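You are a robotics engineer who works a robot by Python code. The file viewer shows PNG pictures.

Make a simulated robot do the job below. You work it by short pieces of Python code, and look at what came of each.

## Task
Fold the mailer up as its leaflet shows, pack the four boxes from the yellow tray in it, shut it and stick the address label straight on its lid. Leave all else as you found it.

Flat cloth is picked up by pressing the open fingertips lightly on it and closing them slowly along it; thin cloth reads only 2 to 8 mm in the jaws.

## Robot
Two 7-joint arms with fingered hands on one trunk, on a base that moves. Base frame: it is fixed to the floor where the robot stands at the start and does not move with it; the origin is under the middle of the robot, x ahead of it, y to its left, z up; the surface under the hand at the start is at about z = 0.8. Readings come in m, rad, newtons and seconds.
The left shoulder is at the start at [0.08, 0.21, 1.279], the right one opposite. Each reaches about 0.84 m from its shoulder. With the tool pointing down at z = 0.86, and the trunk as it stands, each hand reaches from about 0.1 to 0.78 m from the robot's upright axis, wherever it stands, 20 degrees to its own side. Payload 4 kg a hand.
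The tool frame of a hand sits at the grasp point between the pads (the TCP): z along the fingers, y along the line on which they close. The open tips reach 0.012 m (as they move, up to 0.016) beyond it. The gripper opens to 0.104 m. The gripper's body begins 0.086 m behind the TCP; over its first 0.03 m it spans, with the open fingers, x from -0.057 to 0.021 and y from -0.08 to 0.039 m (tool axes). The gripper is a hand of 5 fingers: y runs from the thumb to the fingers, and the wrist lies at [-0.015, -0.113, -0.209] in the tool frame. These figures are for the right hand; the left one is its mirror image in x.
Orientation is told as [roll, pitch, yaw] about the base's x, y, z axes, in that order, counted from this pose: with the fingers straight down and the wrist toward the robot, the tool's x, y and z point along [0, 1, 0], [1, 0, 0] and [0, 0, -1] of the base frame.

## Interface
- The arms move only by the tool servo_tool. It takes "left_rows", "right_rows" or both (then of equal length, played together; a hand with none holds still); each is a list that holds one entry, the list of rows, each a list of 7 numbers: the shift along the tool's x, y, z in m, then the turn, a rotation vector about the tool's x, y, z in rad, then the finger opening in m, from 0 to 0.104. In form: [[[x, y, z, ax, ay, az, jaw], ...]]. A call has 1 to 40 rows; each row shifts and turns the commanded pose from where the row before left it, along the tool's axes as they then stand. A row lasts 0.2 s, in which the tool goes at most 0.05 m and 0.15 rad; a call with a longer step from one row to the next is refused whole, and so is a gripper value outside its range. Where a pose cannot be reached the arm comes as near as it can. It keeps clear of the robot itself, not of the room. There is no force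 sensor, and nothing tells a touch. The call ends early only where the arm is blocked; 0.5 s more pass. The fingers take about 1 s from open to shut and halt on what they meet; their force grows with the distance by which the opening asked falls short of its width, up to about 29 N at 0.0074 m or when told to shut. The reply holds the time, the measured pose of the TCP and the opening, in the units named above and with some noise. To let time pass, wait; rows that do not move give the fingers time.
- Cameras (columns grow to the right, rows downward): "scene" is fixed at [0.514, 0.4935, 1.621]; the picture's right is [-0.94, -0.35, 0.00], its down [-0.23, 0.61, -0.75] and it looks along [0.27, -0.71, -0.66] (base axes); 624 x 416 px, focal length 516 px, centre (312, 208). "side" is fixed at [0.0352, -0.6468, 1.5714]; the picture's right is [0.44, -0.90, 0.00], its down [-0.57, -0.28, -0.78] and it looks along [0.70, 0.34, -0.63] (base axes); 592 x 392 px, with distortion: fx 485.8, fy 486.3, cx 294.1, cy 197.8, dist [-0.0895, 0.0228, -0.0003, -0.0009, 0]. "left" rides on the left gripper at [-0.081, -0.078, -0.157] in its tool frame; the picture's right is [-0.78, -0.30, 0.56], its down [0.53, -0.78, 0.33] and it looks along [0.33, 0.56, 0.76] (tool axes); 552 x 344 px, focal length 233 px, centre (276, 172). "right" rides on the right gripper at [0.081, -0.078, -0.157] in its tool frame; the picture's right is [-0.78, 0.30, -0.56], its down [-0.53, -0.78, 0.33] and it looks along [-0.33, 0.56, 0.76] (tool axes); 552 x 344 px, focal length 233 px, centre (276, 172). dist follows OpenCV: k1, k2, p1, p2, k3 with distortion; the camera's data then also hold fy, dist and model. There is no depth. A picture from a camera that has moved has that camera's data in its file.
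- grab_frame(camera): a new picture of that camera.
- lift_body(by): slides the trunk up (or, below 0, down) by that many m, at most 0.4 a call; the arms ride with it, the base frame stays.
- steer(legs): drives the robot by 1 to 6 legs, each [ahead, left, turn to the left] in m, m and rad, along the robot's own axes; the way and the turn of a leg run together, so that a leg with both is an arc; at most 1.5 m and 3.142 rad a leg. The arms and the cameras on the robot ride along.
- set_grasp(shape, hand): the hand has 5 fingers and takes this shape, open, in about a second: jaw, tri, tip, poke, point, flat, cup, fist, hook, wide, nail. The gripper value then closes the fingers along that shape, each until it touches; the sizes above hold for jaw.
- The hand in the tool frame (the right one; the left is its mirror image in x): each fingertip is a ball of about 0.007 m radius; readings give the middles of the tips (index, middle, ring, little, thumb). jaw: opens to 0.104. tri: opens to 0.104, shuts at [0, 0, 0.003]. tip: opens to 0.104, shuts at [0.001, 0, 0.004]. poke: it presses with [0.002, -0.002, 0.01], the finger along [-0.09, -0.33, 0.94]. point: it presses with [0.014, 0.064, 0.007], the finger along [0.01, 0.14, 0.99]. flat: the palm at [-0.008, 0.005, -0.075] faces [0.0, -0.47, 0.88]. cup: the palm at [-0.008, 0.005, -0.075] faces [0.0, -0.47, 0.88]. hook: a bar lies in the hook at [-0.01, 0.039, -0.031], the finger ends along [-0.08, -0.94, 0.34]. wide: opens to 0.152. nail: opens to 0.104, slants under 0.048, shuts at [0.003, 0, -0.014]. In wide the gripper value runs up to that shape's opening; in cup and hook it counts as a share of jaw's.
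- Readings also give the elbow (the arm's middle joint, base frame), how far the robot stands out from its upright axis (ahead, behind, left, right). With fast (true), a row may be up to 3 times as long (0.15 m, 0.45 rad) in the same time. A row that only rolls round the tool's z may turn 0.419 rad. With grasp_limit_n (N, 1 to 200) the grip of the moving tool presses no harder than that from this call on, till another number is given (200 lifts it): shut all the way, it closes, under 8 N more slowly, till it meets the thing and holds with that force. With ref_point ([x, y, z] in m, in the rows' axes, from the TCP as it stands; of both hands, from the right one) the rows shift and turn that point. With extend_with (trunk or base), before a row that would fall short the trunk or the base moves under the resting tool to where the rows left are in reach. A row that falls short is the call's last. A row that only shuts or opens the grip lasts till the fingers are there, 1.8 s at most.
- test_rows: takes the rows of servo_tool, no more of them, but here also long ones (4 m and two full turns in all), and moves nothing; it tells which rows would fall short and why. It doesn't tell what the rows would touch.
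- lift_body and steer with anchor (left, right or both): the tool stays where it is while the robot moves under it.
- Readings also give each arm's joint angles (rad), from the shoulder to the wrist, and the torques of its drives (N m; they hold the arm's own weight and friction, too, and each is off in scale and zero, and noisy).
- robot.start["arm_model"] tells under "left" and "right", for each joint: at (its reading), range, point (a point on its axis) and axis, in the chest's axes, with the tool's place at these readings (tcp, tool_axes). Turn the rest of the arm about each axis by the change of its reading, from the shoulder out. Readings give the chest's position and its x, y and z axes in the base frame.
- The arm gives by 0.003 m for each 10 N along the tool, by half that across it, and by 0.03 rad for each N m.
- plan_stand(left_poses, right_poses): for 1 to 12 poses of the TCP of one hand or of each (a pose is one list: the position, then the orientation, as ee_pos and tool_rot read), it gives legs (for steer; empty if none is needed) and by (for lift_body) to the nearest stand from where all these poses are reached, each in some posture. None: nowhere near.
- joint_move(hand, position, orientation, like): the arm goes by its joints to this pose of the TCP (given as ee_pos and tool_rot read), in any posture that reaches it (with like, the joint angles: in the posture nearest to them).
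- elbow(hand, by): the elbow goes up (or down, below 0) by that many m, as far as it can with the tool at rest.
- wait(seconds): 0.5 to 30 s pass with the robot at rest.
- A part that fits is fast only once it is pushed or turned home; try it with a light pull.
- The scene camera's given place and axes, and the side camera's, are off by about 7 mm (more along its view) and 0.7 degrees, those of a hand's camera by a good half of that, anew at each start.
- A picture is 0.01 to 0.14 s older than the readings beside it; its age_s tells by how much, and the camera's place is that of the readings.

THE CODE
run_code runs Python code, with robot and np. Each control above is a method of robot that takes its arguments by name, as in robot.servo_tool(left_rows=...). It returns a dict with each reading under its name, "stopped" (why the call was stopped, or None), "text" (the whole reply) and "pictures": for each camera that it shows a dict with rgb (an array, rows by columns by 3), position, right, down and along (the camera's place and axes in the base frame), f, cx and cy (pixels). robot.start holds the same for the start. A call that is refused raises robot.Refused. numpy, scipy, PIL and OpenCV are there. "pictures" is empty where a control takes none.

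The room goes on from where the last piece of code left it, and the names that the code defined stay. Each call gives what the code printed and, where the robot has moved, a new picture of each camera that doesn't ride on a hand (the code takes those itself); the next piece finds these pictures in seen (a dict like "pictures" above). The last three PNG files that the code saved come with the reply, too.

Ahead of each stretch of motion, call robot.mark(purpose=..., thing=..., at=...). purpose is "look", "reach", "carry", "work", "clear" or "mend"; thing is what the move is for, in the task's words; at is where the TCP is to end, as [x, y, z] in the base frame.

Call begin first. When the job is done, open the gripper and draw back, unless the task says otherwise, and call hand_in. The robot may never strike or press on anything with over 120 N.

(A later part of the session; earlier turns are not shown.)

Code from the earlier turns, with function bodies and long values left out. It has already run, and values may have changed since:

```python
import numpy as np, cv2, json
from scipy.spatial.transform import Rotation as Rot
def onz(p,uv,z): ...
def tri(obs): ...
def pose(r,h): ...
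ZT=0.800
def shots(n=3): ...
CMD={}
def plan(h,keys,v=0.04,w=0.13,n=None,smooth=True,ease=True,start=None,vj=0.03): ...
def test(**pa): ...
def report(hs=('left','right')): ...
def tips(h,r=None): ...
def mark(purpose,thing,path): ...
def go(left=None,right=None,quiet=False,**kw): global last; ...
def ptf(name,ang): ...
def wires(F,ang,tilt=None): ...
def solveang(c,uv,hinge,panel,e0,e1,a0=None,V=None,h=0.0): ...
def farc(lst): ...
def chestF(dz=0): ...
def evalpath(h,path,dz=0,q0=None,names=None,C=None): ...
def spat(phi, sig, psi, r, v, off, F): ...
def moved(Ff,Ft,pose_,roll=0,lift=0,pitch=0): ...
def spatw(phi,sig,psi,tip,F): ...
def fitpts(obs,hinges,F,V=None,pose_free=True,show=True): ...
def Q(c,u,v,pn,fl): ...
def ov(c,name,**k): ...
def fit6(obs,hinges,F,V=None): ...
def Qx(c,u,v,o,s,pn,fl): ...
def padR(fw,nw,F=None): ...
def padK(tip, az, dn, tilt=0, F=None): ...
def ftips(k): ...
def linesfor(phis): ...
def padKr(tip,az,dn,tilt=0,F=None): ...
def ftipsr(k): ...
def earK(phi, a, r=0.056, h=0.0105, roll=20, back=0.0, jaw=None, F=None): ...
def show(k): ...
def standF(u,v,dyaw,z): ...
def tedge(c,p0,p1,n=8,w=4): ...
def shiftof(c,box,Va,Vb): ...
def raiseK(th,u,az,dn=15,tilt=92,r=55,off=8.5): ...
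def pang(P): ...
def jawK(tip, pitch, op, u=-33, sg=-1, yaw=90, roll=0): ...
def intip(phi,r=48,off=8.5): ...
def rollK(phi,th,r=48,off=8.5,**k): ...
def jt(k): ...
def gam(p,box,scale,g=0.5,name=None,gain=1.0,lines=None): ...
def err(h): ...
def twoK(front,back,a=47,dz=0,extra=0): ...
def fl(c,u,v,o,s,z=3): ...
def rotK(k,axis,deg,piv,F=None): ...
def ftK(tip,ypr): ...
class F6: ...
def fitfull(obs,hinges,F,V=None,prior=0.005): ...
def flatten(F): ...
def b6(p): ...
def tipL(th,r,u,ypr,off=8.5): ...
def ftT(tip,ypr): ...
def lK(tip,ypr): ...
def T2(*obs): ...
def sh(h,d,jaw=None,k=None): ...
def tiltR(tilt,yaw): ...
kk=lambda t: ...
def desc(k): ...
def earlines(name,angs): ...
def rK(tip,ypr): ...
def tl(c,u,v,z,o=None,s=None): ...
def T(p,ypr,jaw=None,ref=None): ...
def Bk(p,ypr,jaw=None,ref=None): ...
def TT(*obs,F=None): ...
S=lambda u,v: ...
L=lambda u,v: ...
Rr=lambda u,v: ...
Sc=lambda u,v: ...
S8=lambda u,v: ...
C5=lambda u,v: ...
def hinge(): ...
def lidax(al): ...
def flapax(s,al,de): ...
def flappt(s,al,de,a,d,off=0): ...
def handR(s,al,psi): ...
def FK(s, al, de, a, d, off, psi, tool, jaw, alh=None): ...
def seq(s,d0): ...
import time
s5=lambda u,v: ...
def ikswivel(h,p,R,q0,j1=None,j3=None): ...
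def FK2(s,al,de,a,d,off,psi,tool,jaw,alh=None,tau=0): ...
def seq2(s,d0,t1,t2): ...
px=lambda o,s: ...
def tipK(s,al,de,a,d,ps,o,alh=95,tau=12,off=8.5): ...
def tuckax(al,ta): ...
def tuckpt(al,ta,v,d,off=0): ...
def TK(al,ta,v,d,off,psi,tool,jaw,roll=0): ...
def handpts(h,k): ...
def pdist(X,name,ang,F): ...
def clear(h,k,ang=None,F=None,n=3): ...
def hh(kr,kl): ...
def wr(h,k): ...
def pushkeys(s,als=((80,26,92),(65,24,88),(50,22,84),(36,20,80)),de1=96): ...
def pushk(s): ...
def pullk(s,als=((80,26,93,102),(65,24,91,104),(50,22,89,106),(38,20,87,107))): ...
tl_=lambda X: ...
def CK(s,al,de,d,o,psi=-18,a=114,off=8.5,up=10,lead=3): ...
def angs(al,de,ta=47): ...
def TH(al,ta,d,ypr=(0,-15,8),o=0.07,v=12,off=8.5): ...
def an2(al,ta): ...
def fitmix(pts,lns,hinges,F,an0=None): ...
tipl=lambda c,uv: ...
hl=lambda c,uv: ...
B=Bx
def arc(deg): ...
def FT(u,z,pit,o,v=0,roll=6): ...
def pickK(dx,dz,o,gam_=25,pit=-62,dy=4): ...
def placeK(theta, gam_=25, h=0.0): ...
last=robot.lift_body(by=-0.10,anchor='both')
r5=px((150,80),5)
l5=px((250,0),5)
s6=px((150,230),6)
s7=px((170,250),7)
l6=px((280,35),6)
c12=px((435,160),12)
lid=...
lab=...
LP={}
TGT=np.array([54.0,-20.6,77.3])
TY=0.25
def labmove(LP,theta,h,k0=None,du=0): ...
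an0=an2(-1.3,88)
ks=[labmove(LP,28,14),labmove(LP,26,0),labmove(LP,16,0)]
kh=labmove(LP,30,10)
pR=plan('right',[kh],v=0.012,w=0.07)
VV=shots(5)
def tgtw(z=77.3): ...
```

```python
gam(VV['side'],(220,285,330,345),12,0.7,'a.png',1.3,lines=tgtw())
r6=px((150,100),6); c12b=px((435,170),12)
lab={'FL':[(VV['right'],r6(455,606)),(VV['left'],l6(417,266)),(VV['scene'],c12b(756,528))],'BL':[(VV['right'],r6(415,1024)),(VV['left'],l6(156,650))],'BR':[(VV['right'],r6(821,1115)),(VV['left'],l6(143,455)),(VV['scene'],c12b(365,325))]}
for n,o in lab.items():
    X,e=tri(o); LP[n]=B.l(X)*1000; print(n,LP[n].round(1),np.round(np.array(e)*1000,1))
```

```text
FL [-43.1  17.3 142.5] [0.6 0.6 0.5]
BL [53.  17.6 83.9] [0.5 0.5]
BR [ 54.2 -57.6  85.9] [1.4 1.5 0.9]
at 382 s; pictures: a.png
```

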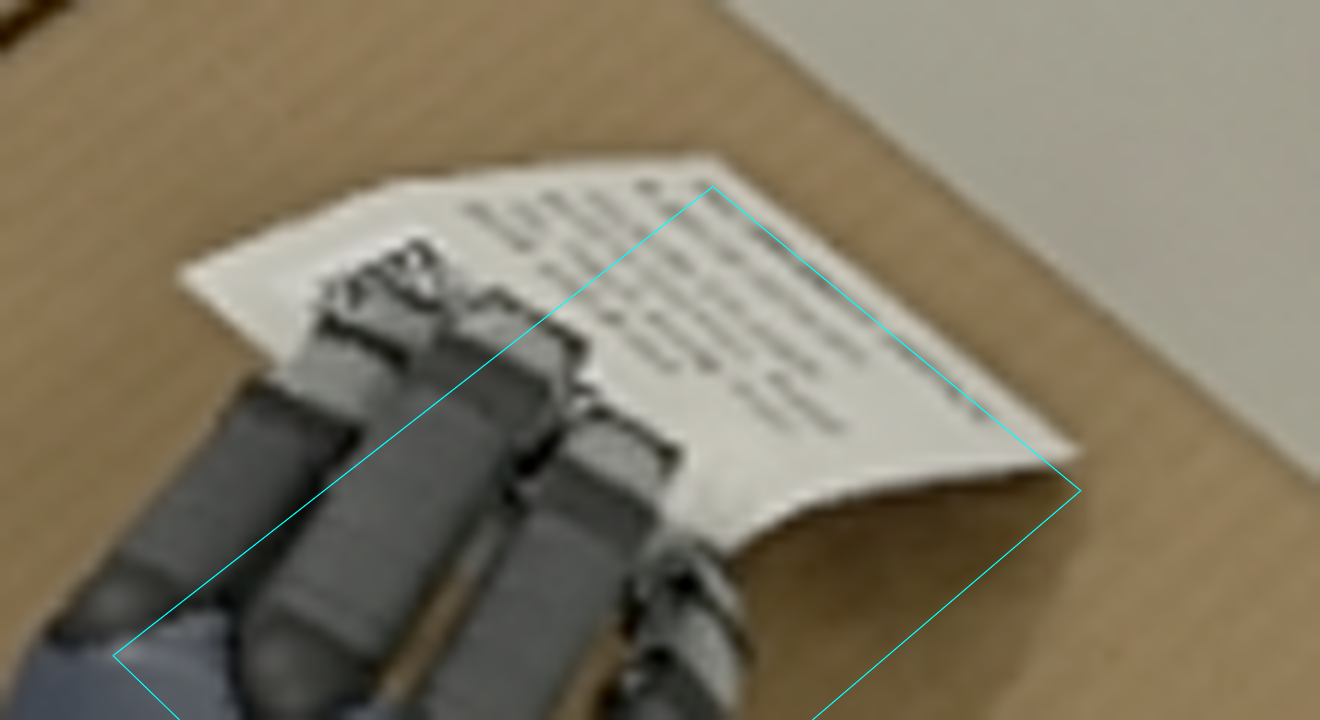

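```python
ks=[sh('right',(0.5,-0.5,-8)),sh('right',(-4.5,-0.5,-19)),sh('right',(-10.5,-0.5,-31))]
print([clear('right',k,an0)[0] for k in ks],wr('right',ks[-1]))
pR=plan('right',ks,v=0.005,n=8)
pL=plan('left',[lK((30,80,150),(-78,-13,0)),lK((27,-10,125),(-80,-10,0))],v=0.025,n=len(pR))
print(hh(pR[-1],pL[-1]),min(hh(a,b)[0] for a,b in zip(pR,pL))); test(left=pL,right=pR)
mark('carry','address label',pR); go(left=pL,right=pR)
time.sleep(0.8); VV=shots(5)
gam(VV['right'],(150,100,380,320),6,0.7,'a.png',1.3,lines=tgtw())
gam(VV['left'],(220,40,500,320),4.5,0.7,'b.png',1.3,lines=tgtw())
gam(VV['side'],(220,270,340,360),11,0.7,'c.png',1.3,lines=tgtw())
```

```text
[(31, 'front', 'thb'), (20, 'front', 'thb'), (8, 'front', 'thb')] [-250.0, -111.0, 37.0]
(49, 'mid', 'idx') 53
left 9 every row is in reach
right 8 every row is in reach
t 384.6 chest z 1.1781
left tcp [ 32.   -2.6 127.2] ypr [-79.7 -10.2  -0.1] err [ 0.4 -1.1 -0.5] [-0.2  0.   0.3] gap 0.0001 q [ 0.48  1.74 -2.03  1.39 -0.48  0.59  2.  ] tau [0.29, 7.64, 4.78, -0.47, 0.28, -0.62, -0.02]
right tcp [-42.1 -20.3 110.8] ypr [-25.4 -73.9  50.4] err [ 0.8 -0.5 -0.6] [-0.3 -0.3 -0.3] gap 0.0 q [ 1.34  0.49 -2.47  1.6  -2.05 -1.09  2.56] tau [-0.58, 1.91, 2.42, 5.94, -0.82, -0.72, 0.02]
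at 385 s; pictures: scene, side, a.png, b.png, c.png
```

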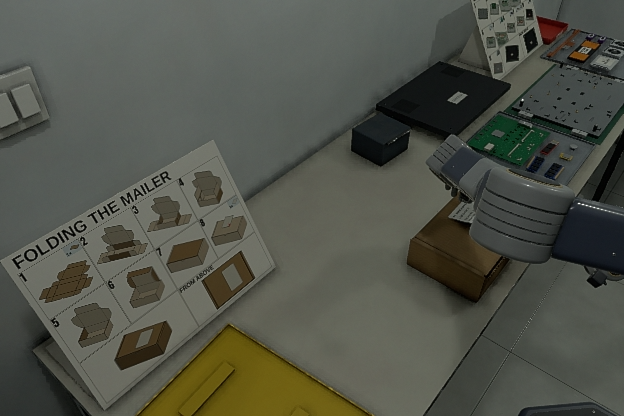

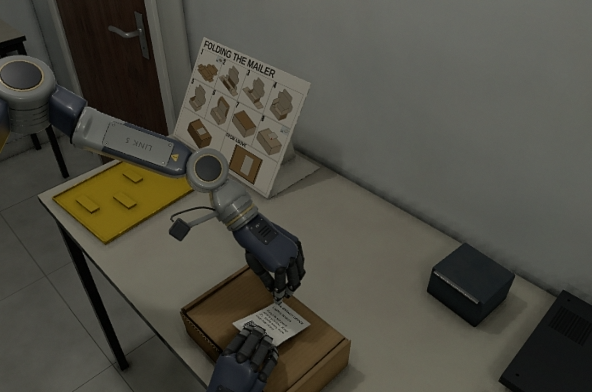

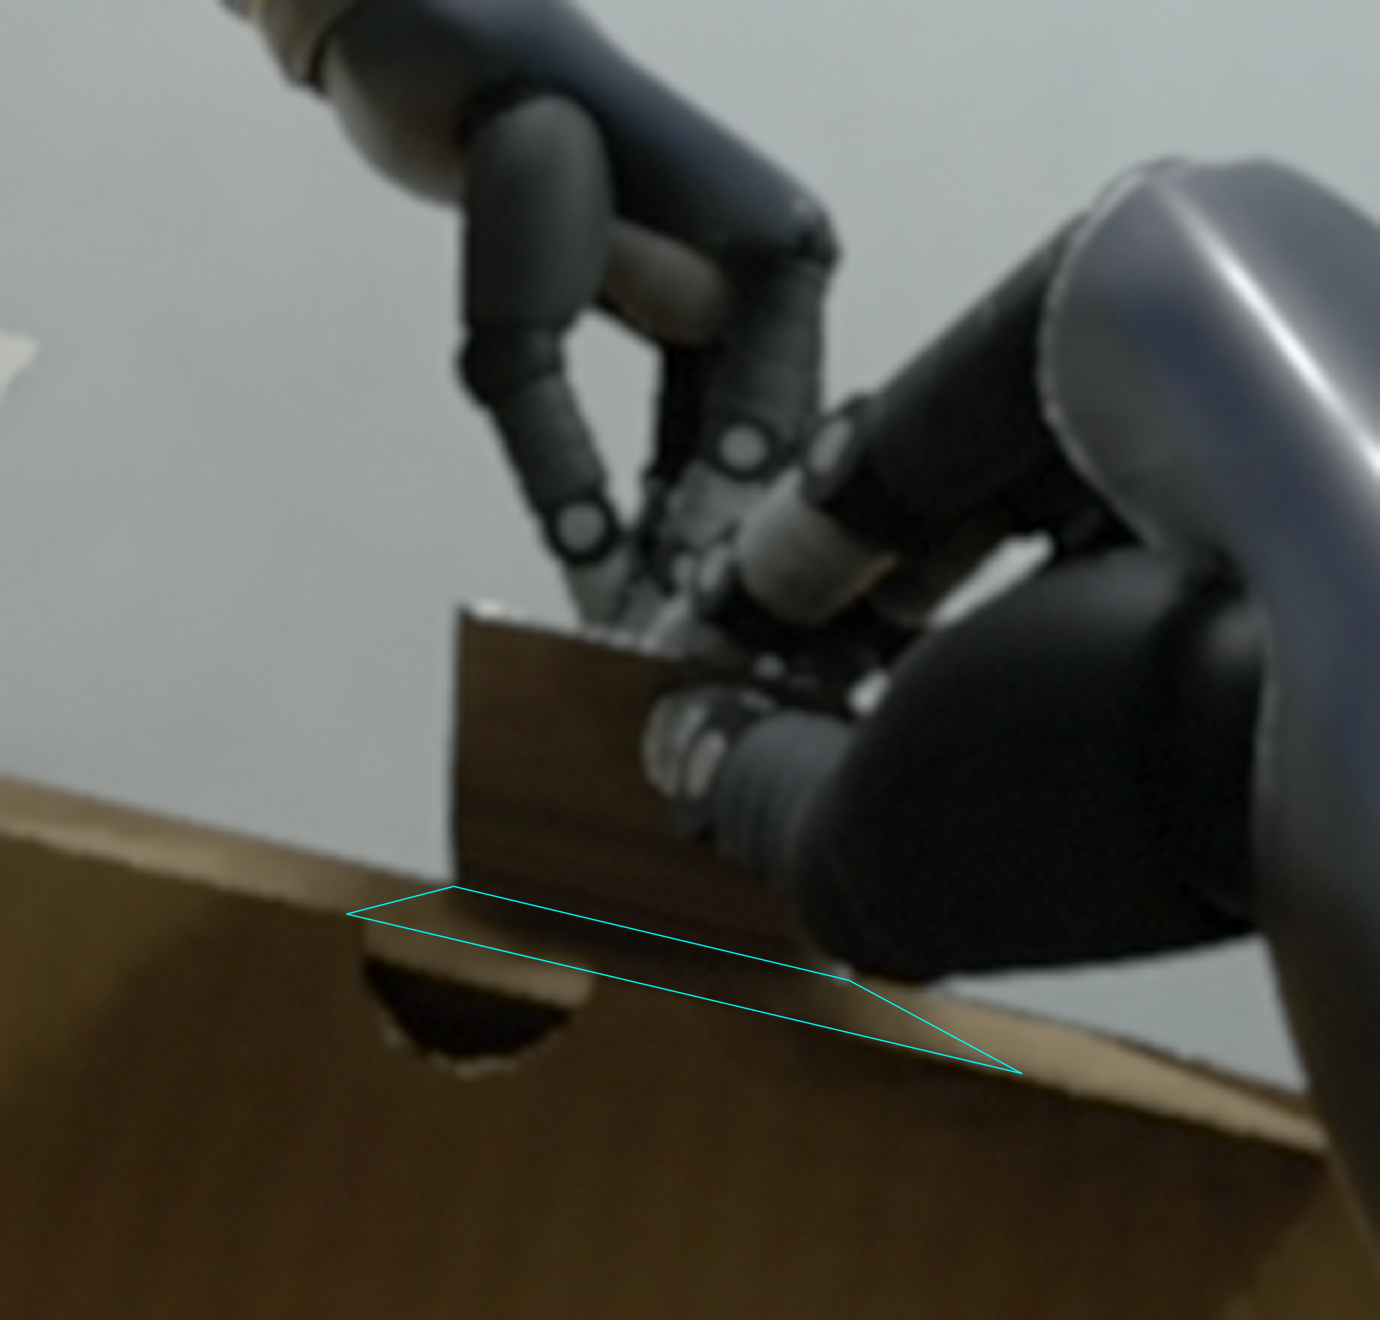

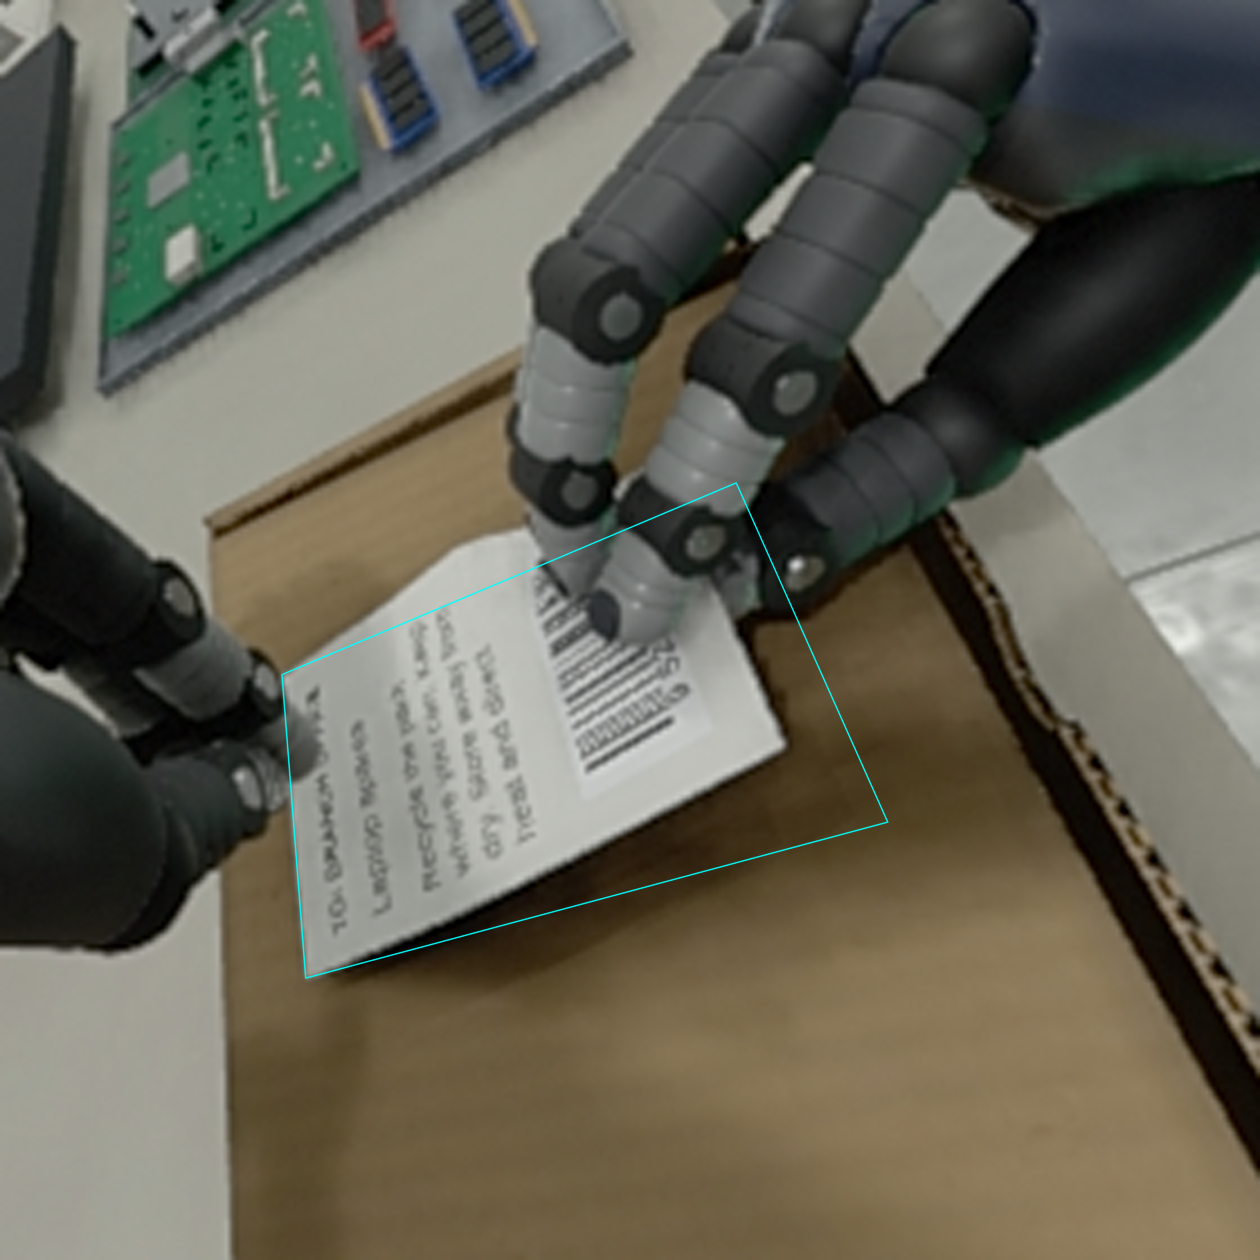

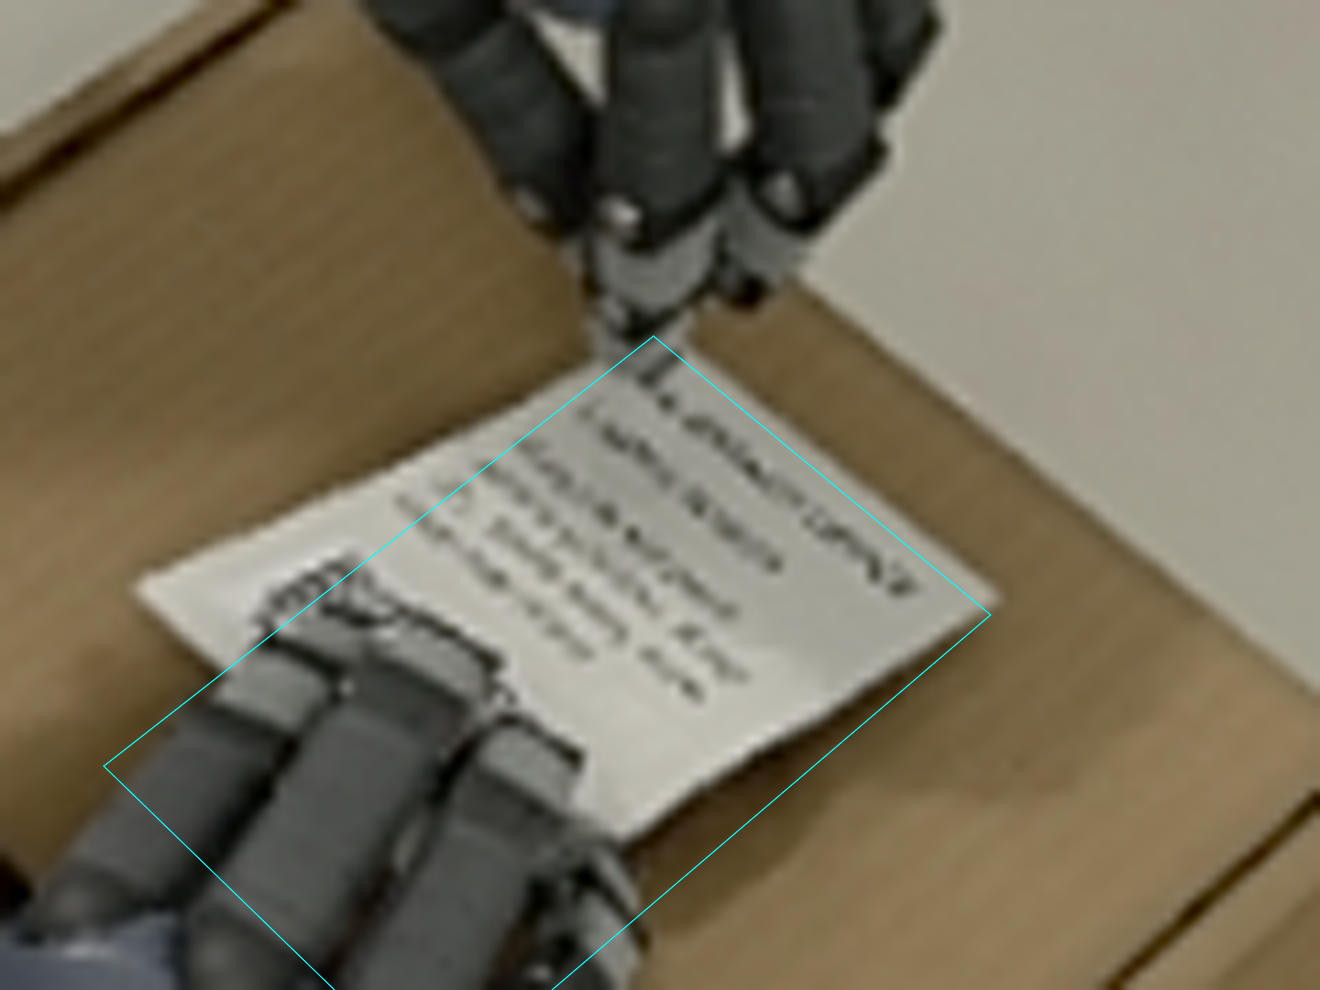

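```python
import inspect
VV=shots(3)
gam(VV['side'],(170,250,365,392),5,0.8,'a.png',1.0,lines=tgtw())
gam(VV['scene'],(395,150,570,310),5,0.8,'b.png',1.0,lines=tgtw())
gam(VV['left'],(220,40,500,320),3,0.8,'c.png',1.0,lines=tgtw())
report()
```

```text
left tcp [ 32.   -2.6 127.2] ypr [-79.7 -10.2  -0.1] err [ 0.4 -1.1 -0.5] [-0.2  0.   0.3] gap 0.0001 q [ 0.48  1.74 -2.03  1.39 -0.48  0.59  2.  ] tau [0.29, 7.64, 4.78, -0.47, 0.28, -0.62, -0.02]
right tcp [-42.1 -20.3 110.8] ypr [-25.4 -73.9  50.4] err [ 0.8 -0.5 -0.6] [-0.3 -0.3 -0.3] gap 0.0 q [ 1.34  0.49 -2.47  1.6  -2.05 -1.09  2.56] tau [-0.58, 1.91, 2.42, 5.94, -0.82, -0.72, 0.02]
at 385 s; pictures: a.png, b.png, c.png
```

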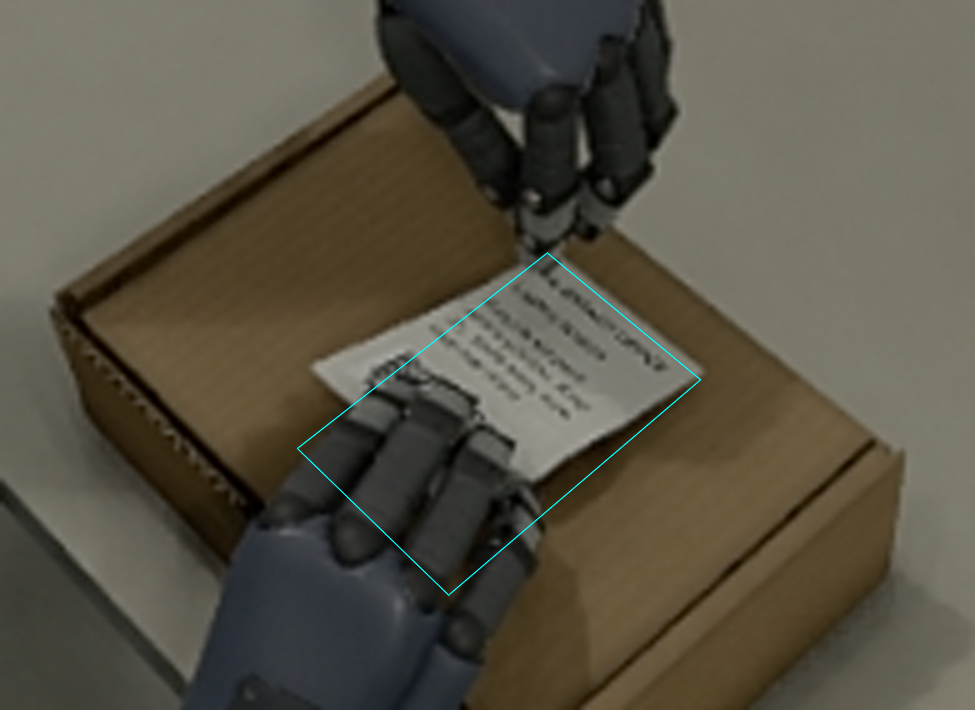

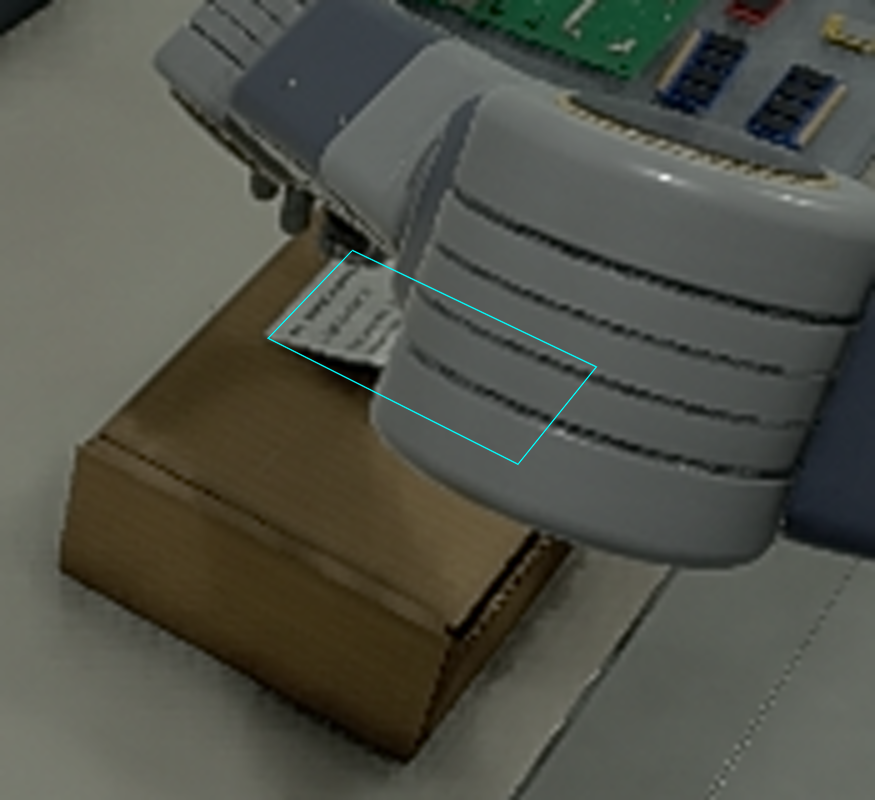

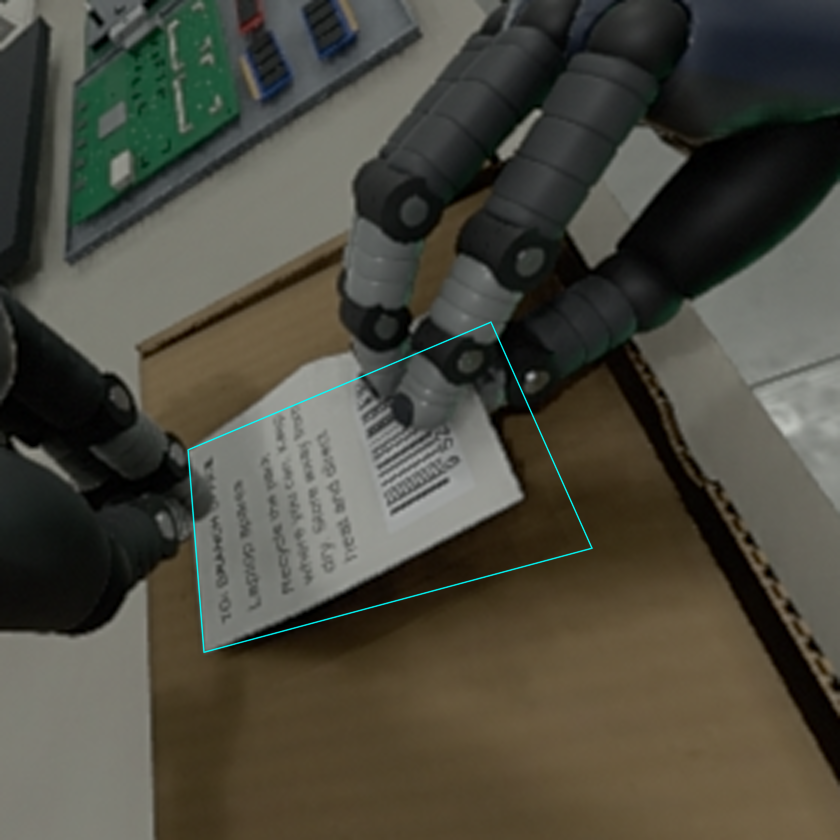

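```python
k1=lK((26,-26,92),(-80,-10,0)); k2=lK((26,-28,80),(-80,-10,0))
pl=plan('left',[k1,k2],v=0.015)
print(len(pl),[hh(CMD['right']+(0.0,),k) for k in pl])
print(test(left=pl))
mark('work','address label: press its far end on the lid',pl)
go(left=pl)
print(np.round([B.l(t)*1000 for t in tips('left')],1) if hasattr(B,'l') else None)
time.sleep(0.6)
VV=shots(3)
gam(VV['side'],(170,250,365,392),5,0.8,'a.png',1.0,lines=tgtw())
gam(VV['scene'],(395,150,570,310),5,0.8,'b.png',1.0,lines=tgtw())
gam(VV['left'],(200,40,500,320),3,0.8,'c.png',1.0,lines=tgtw())
```

```text
5 [(47, 'mid', 'idx'), (45, 'rng', 'idx'), (42, 'rng', 'idx'), (40, 'rng', 'idx'), (39, 'rng', 'idx')]
left 5 every row is in reach
None
t 385.9 chest z 1.1786
left tcp [ 29.8 -19.1  87.3] ypr [-79.7 -10.6   0.1] err [-0.8  0.4  4.6] [-0.6 -0.2  0.3] gap 0.0001 q [ 0.42  1.65 -2.07  1.35 -0.51  0.51  1.97] tau [0.6, 5.42, 1.04, 0.15, -0.53, -0.06, -0.23]
right tcp [-42.1 -20.3 110.8] ypr [-25.1 -73.9  50.4] err [ 0.8 -0.5 -0.6] [-0.3 -0.3 -0.1] gap 0.0 q [ 1.34  0.49 -2.47  1.6  -2.05 -1.09  2.56] tau [-1.4, 1.3, 2.3, 6.21, -1.24, -0.77, 0.13]
[[ 23.7 -25.1  84.9]
 [ 39.9 -19.2  85.6]
 [ 56.9 -18.3  87.5]
 [ 71.7 -15.2 100.4]
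 [ 29.2 -20.3  87.5]]
at 386 s; pictures: scene, side, a.png, b.png, c.png
```

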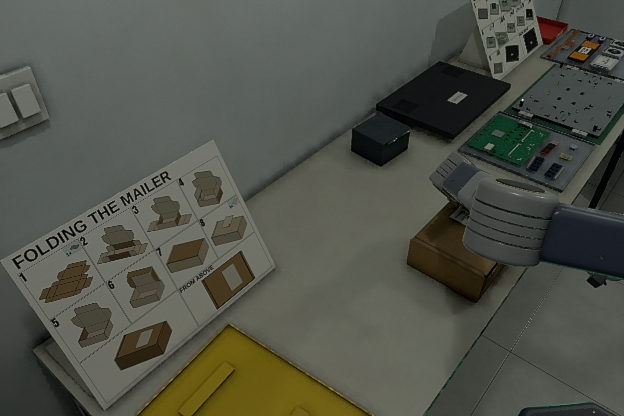

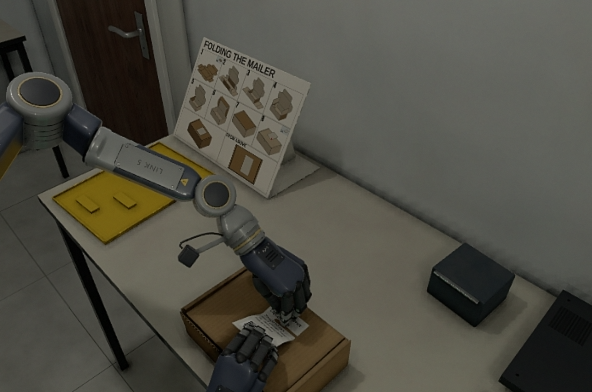

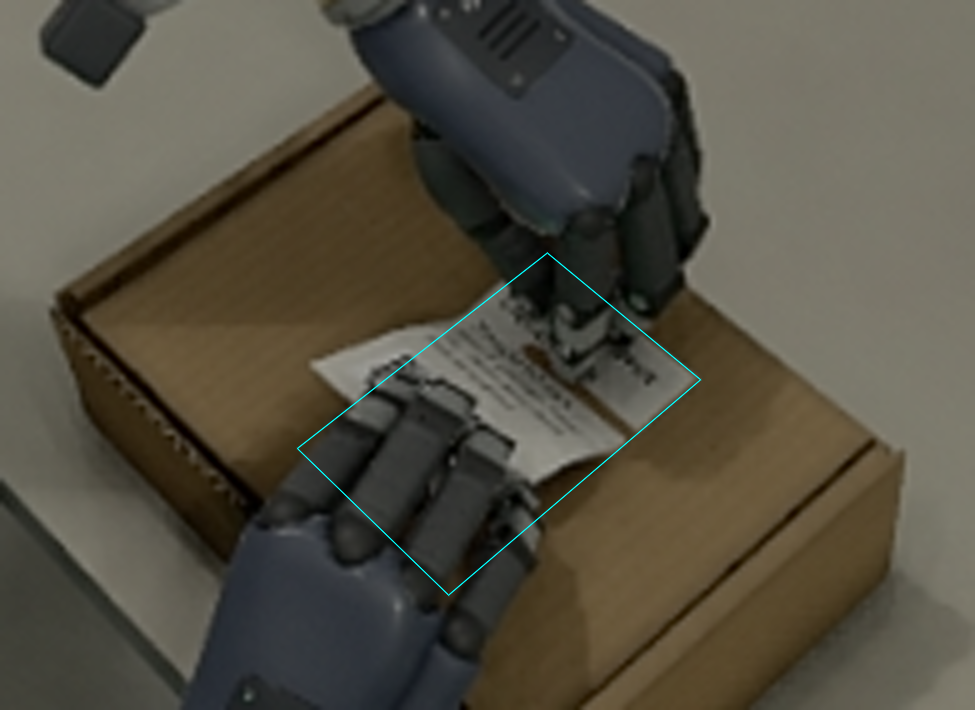

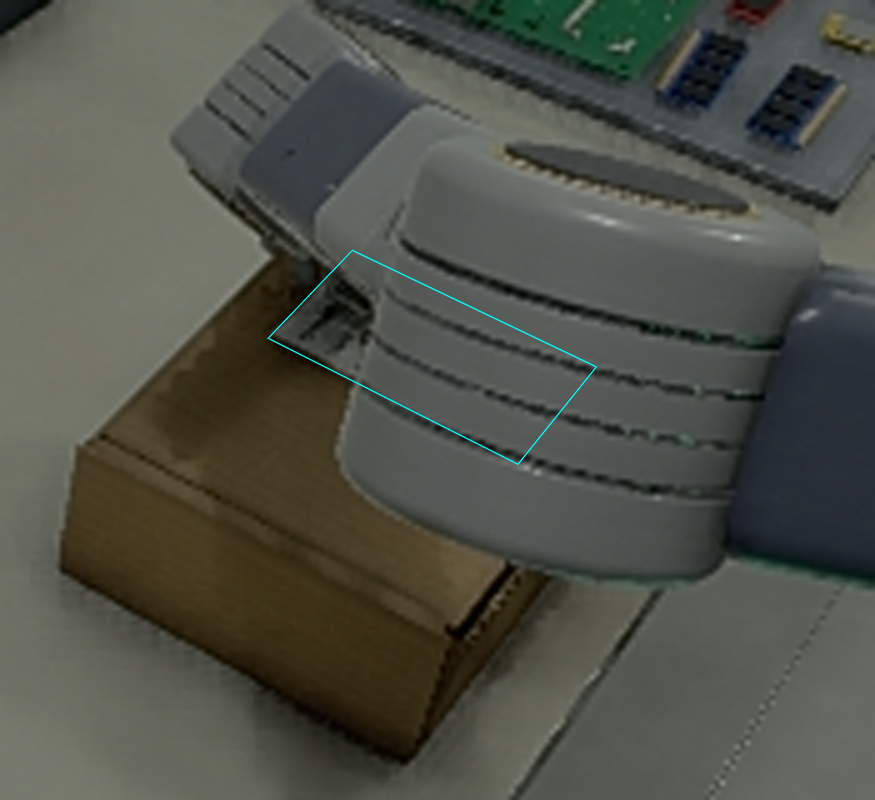

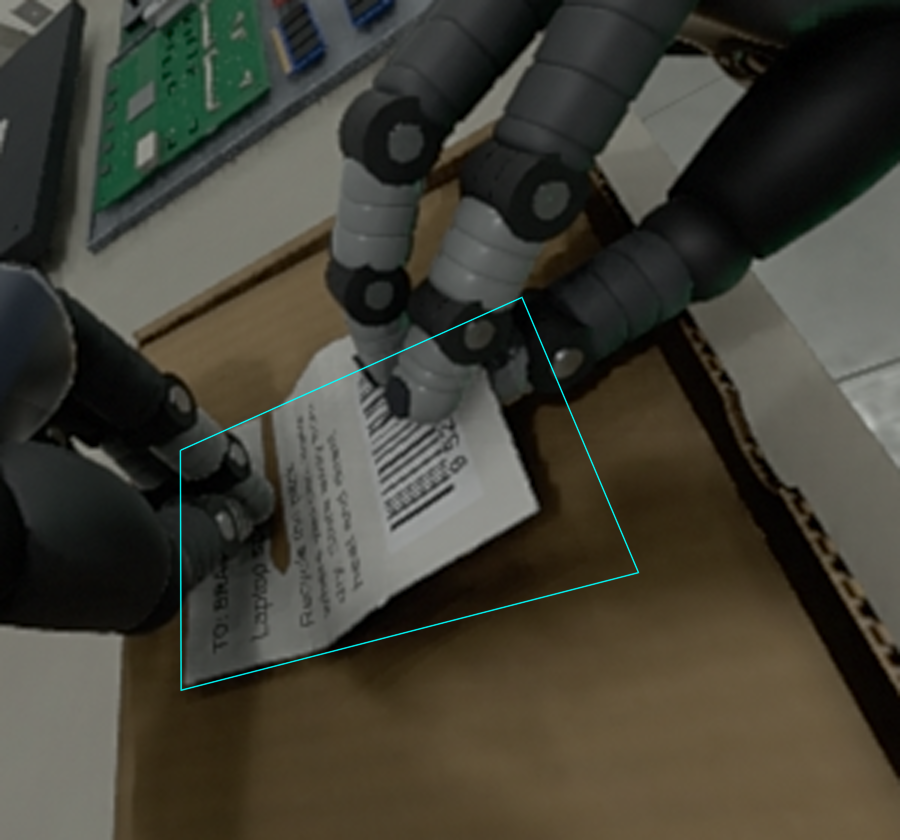

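```python
print(np.round([B.l(t)*1000 for t in tips('right')],1))
k0=CMD['right']+(0.0,)
ka=sh('right',(-3,0,4),jaw=0.018)
kb=sh('right',(-30,-6,14),jaw=0.024)
for yaw,pit in [(20,-25),(30,-20),(45,-20),(60,-15),(0,-25),(80,-10)]:
    kc=rK((-55,-35,135),(yaw,pit,0)); 
    kc=(kc[0],kc[1],0.0)
    pr=plan('right',[ka,kb,kc],v=0.025)
    print(yaw,pit,len(pr),min(hh(k,CMD['left']+(0.0,)) for k in pr),min(clear('right',k,an0)[0] for k in pr))
    test(right=pr)
    for tip in [(-20,-20,82),(-50,0,80),(-50,-45,80),(0,0,82),(0,-45,82)]:
        print('   ',tip,hh(rK(tip,(yaw,pit,0)),CMD['left']+(0.0,)))
```

```text
[[-40.3 -13.8 113.9]
 [-33.5 -29.6 112.7]
 [-31.8 -45.6 106.5]
 [-34.1 -63.7 105.8]
 [-41.8 -18.9 104.2]]
20 -25 11 (39, 'rng', 'idx') (9, 'front', 'thb')
right 11 every row is in reach
    (-20, -20, 82) (10, 'rng', 'idx')
    (-50, 0, 80) (37, 'lit', 'idx')
    (-50, -45, 80) (46, 'mid', 'idx')
    (0, 0, 82) (-12, 'lit', 'idx')
    (0, -45, 82) (0, 'mid', 'idx')
30 -20 12 (39, 'rng', 'idx') (9, 'front', 'thb')
right 12 every row is in reach
    (-20, -20, 82) (2, 'rng', 'idx')
    (-50, 0, 80) (25, 'lit', 'idx')
    (-50, -45, 80) (37, 'rng', 'idx')
    (0, 0, 82) (-12, 'lit', 'idx')
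    (0, -45, 82) (-6, 'mid', 'idx')
45 -20 12 (31, 'rng', 'palm') (9, 'front', 'thb')
right 12 every row is in reach
    (-20, -20, 82) (-10, 'lit', 'idx')
    (-50, 0, 80) (17, 'lit', 'idx')
    (-50, -45, 80) (28, 'lit', 'idx')
    (0, 0, 82) (-18, 'palm', 'palm')
    (0, -45, 82) (-9, 'mid', 'idx')
60 -15 14 (17, 'lit', 'palm') (9, 'front', 'thb')
right 14 every row is in reach
    (-20, -20, 82) (-11, 'lit', 'palm')
    (-50, 0, 80) (5, 'lit', 'palm')
    (-50, -45, 80) (12, 'lit', 'idx')
    (0, 0, 82) (-28, 'palm', 'palm')
    (0, -45, 82) (-11, 'mid', 'idx')
0 -25 11 (39, 'rng', 'idx') (9, 'front', 'thb')
right 11 every row is in reach
    (-20, -20, 82) (21, 'mid', 'idx')
    (-50, 0, 80) (45, 'idx', 'thb')
    (-50, -45, 80) (49, 'idx', 'idx')
    (0, 0, 82) (-2, 'idx', 'thb')
    (0, -45, 82) (0, 'idx', 'idx')
80 -10 16 (7, 'lit', 'palm') (9, 'front', 'thb')
right 16 every row is in reach
    (-20, -20, 82) (-32, 'palm', 'palm')
    (-50, 0, 80) (-1, 'palm', 'palm')
    (-50, -45, 80) (0, 'lit', 'idx')
    (0, 0, 82) (-26, 'palm', 'palm')
    (0, -45, 82) (-13, 'palm', 'palm')
at 386 s; pictures: scene, side
```

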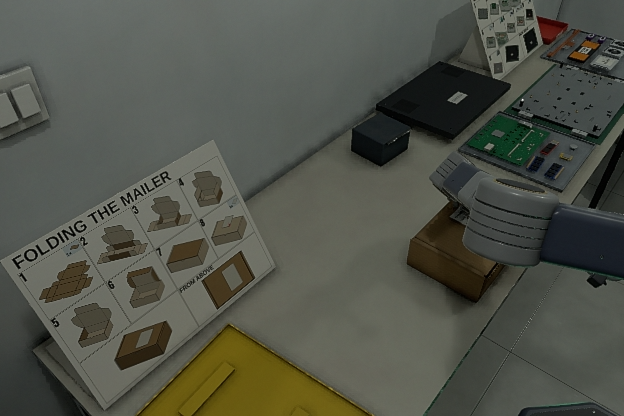

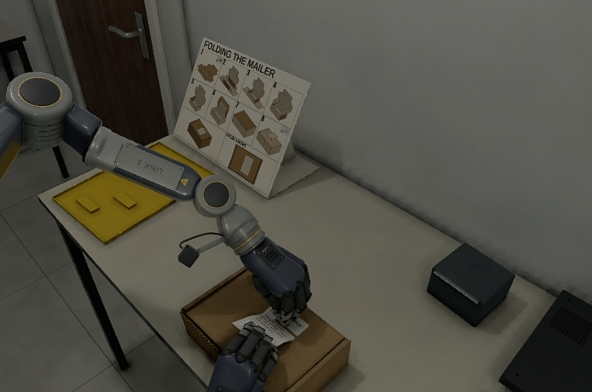

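```python
ka=sh('right',(-3,0,4),jaw=0.018)
kb=sh('right',(-32,-6,14),jaw=0.022)
kc=rK((-70,-30,135),(0,-25,0))
pr=plan('right',[ka,kb,kc],v=0.02,vj=0.015)
for k in pr: print(desc(k),clear('right',k,an0)[0],hh(k,CMD['left']+(0.0,)))
test(right=pr)
```

```text
([-43.8, -19.8, 112.9], [-25.5, -73.4, 50.8], 0.009, [[-33.0, -29.0, 121.0], [-45.0, -17.0, 101.0]]) (8, 'front', 'thb') (38, 'rng', 'idx')
([-52.2, -20.9, 118.0], [-25.5, -73.4, 50.8], 0.019, [[-40.0, -31.0, 131.0], [-55.0, -18.0, 101.0]]) (14, 'front', 'thb') (45, 'rng', 'idx')
([-70.2, -24.7, 123.5], [-25.5, -73.4, 50.8], 0.021, [[-58.0, -35.0, 137.0], [-73.0, -22.0, 105.0]]) (20, 'front', 'th') (62, 'rng', 'idx')
([-78.1, -27.1, 130.1], [-16.8, -70.2, 40.3], 0.016, [[-66.0, -37.0, 141.0], [-81.0, -25.0, 115.0]]) (30, 'front', 'th') (70, 'rng', 'idx')
([-79.1, -28.1, 132.3], [-8.8, -64.7, 29.5], 0.012, [[-67.0, -38.0, 140.0], [-83.0, -26.0, 119.0]]) (34, 'front', 'th') (72, 'rng', 'idx')
([-79.5, -29.0, 133.6], [-4.2, -58.8, 22.0], 0.01, [[-67.0, -39.0, 140.0], [-85.0, -28.0, 122.0]]) (36, 'front', 'th') (74, 'rng', 'idx')
([-79.6, -30.1, 134.4], [-1.6, -52.6, 16.4], 0.008, [[-68.0, -40.0, 139.0], [-85.0, -29.0, 124.0]]) (39, 'front', 'th') (75, 'mid', 'idx')
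([-79.5, -31.2, 135.0], [-0.2, -46.4, 11.9], 0.006, [[-68.0, -41.0, 138.0], [-85.0, -31.0, 126.0]]) (40, 'front', 'th') (75, 'mid', 'idx')
([-79.2, -32.5, 135.3], [0.5, -40.1, 8.0], 0.004, [[-69.0, -43.0, 137.0], [-85.0, -32.0, 127.0]]) (42, 'front', 'th') (73, 'idx', 'cam')
([-78.8, -33.9, 135.6], [0.6, -33.8, 4.5], 0.002, [[-69.0, -44.0, 136.0], [-85.0, -34.0, 129.0]]) (43, 'front', 'th') (68, 'idx', 'cam')
([-78.3, -35.4, 135.7], [0.2, -27.5, 1.3], 0.001, [[-70.0, -46.0, 135.0], [-85.0, -35.0, 130.0]]) (44, 'front', 'th') (65, 'idx', 'cam')
([-78.0, -36.0, 135.7], [-0.0, -25.0, 0.0], 0.0, [[-70.0, -47.0, 135.0], [-84.0, -36.0, 130.0]]) (45, 'front', 'th') (64, 'idx', 'cam')
right 12 every row is in reach
at 386 s; pictures: scene, side
```

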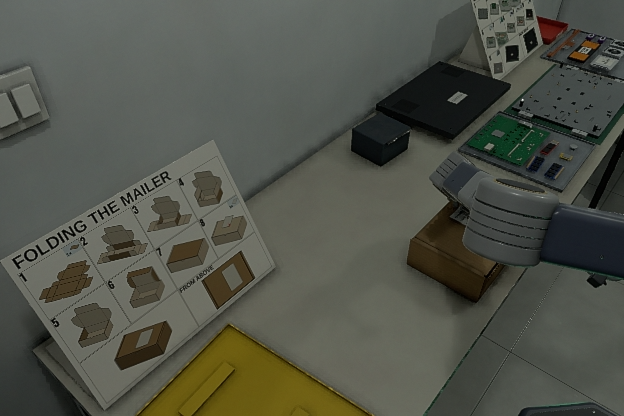

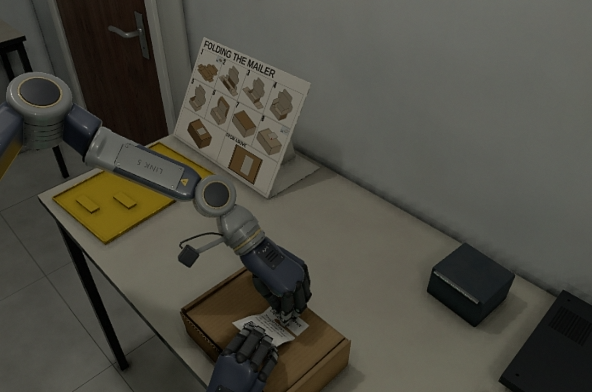

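```python
pr=[sh('right',(0,0,2),jaw=0.010),sh('right',(-1,0,4),jaw=0.018),sh('right',(-3,0,5),jaw=0.018)]
pr+=plan('right',[sh('right',(-34,-6,12),jaw=0.018)],v=0.012,start=pr[-1])
print(len(pr),[clear('right',k,an0)[0][0] for k in pr])
mark('clear','address label',pr)
go(right=pr)
time.sleep(0.6)
VV=shots(3)
gam(VV['side'],(170,250,365,392),5,0.8,'a.png',1.0,lines=tgtw())
gam(VV['right'],(100,60,420,330),3,0.8,'b.png',1.0,lines=tgtw())
gam(VV['left'],(200,40,500,320),3,0.8,'c.png',1.0,lines=tgtw())
```

```text
7 [8, 9, 10, 14, 17, 20, 22]
t 387.7 chest z 1.1782
left tcp [ 28.7 -21.2  89.3] ypr [-79.8 -10.2  -0.2] err [-1.9 -1.7  6.6] [-0.2  0.1  0.1] gap 0.0001 q [ 0.41  1.66 -2.07  1.35 -0.51  0.52  1.98] tau [0.34, 5.73, 0.65, -2.04, -0.89, -0.54, -0.47]
right tcp [-75.3 -25.9 121.6] ypr [-25.8 -73.7  51.1] err [ 1.7 -0.1 -1.8] [-0.1 -0.2 -0.1] gap 0.0207 q [ 1.14  0.65 -2.56  1.7  -1.84 -1.33  2.43] tau [-1.42, 2.44, 1.44, 7.11, -1.82, -0.63, 0.16]
at 388 s; pictures: scene, side, a.png, b.png, c.png
```

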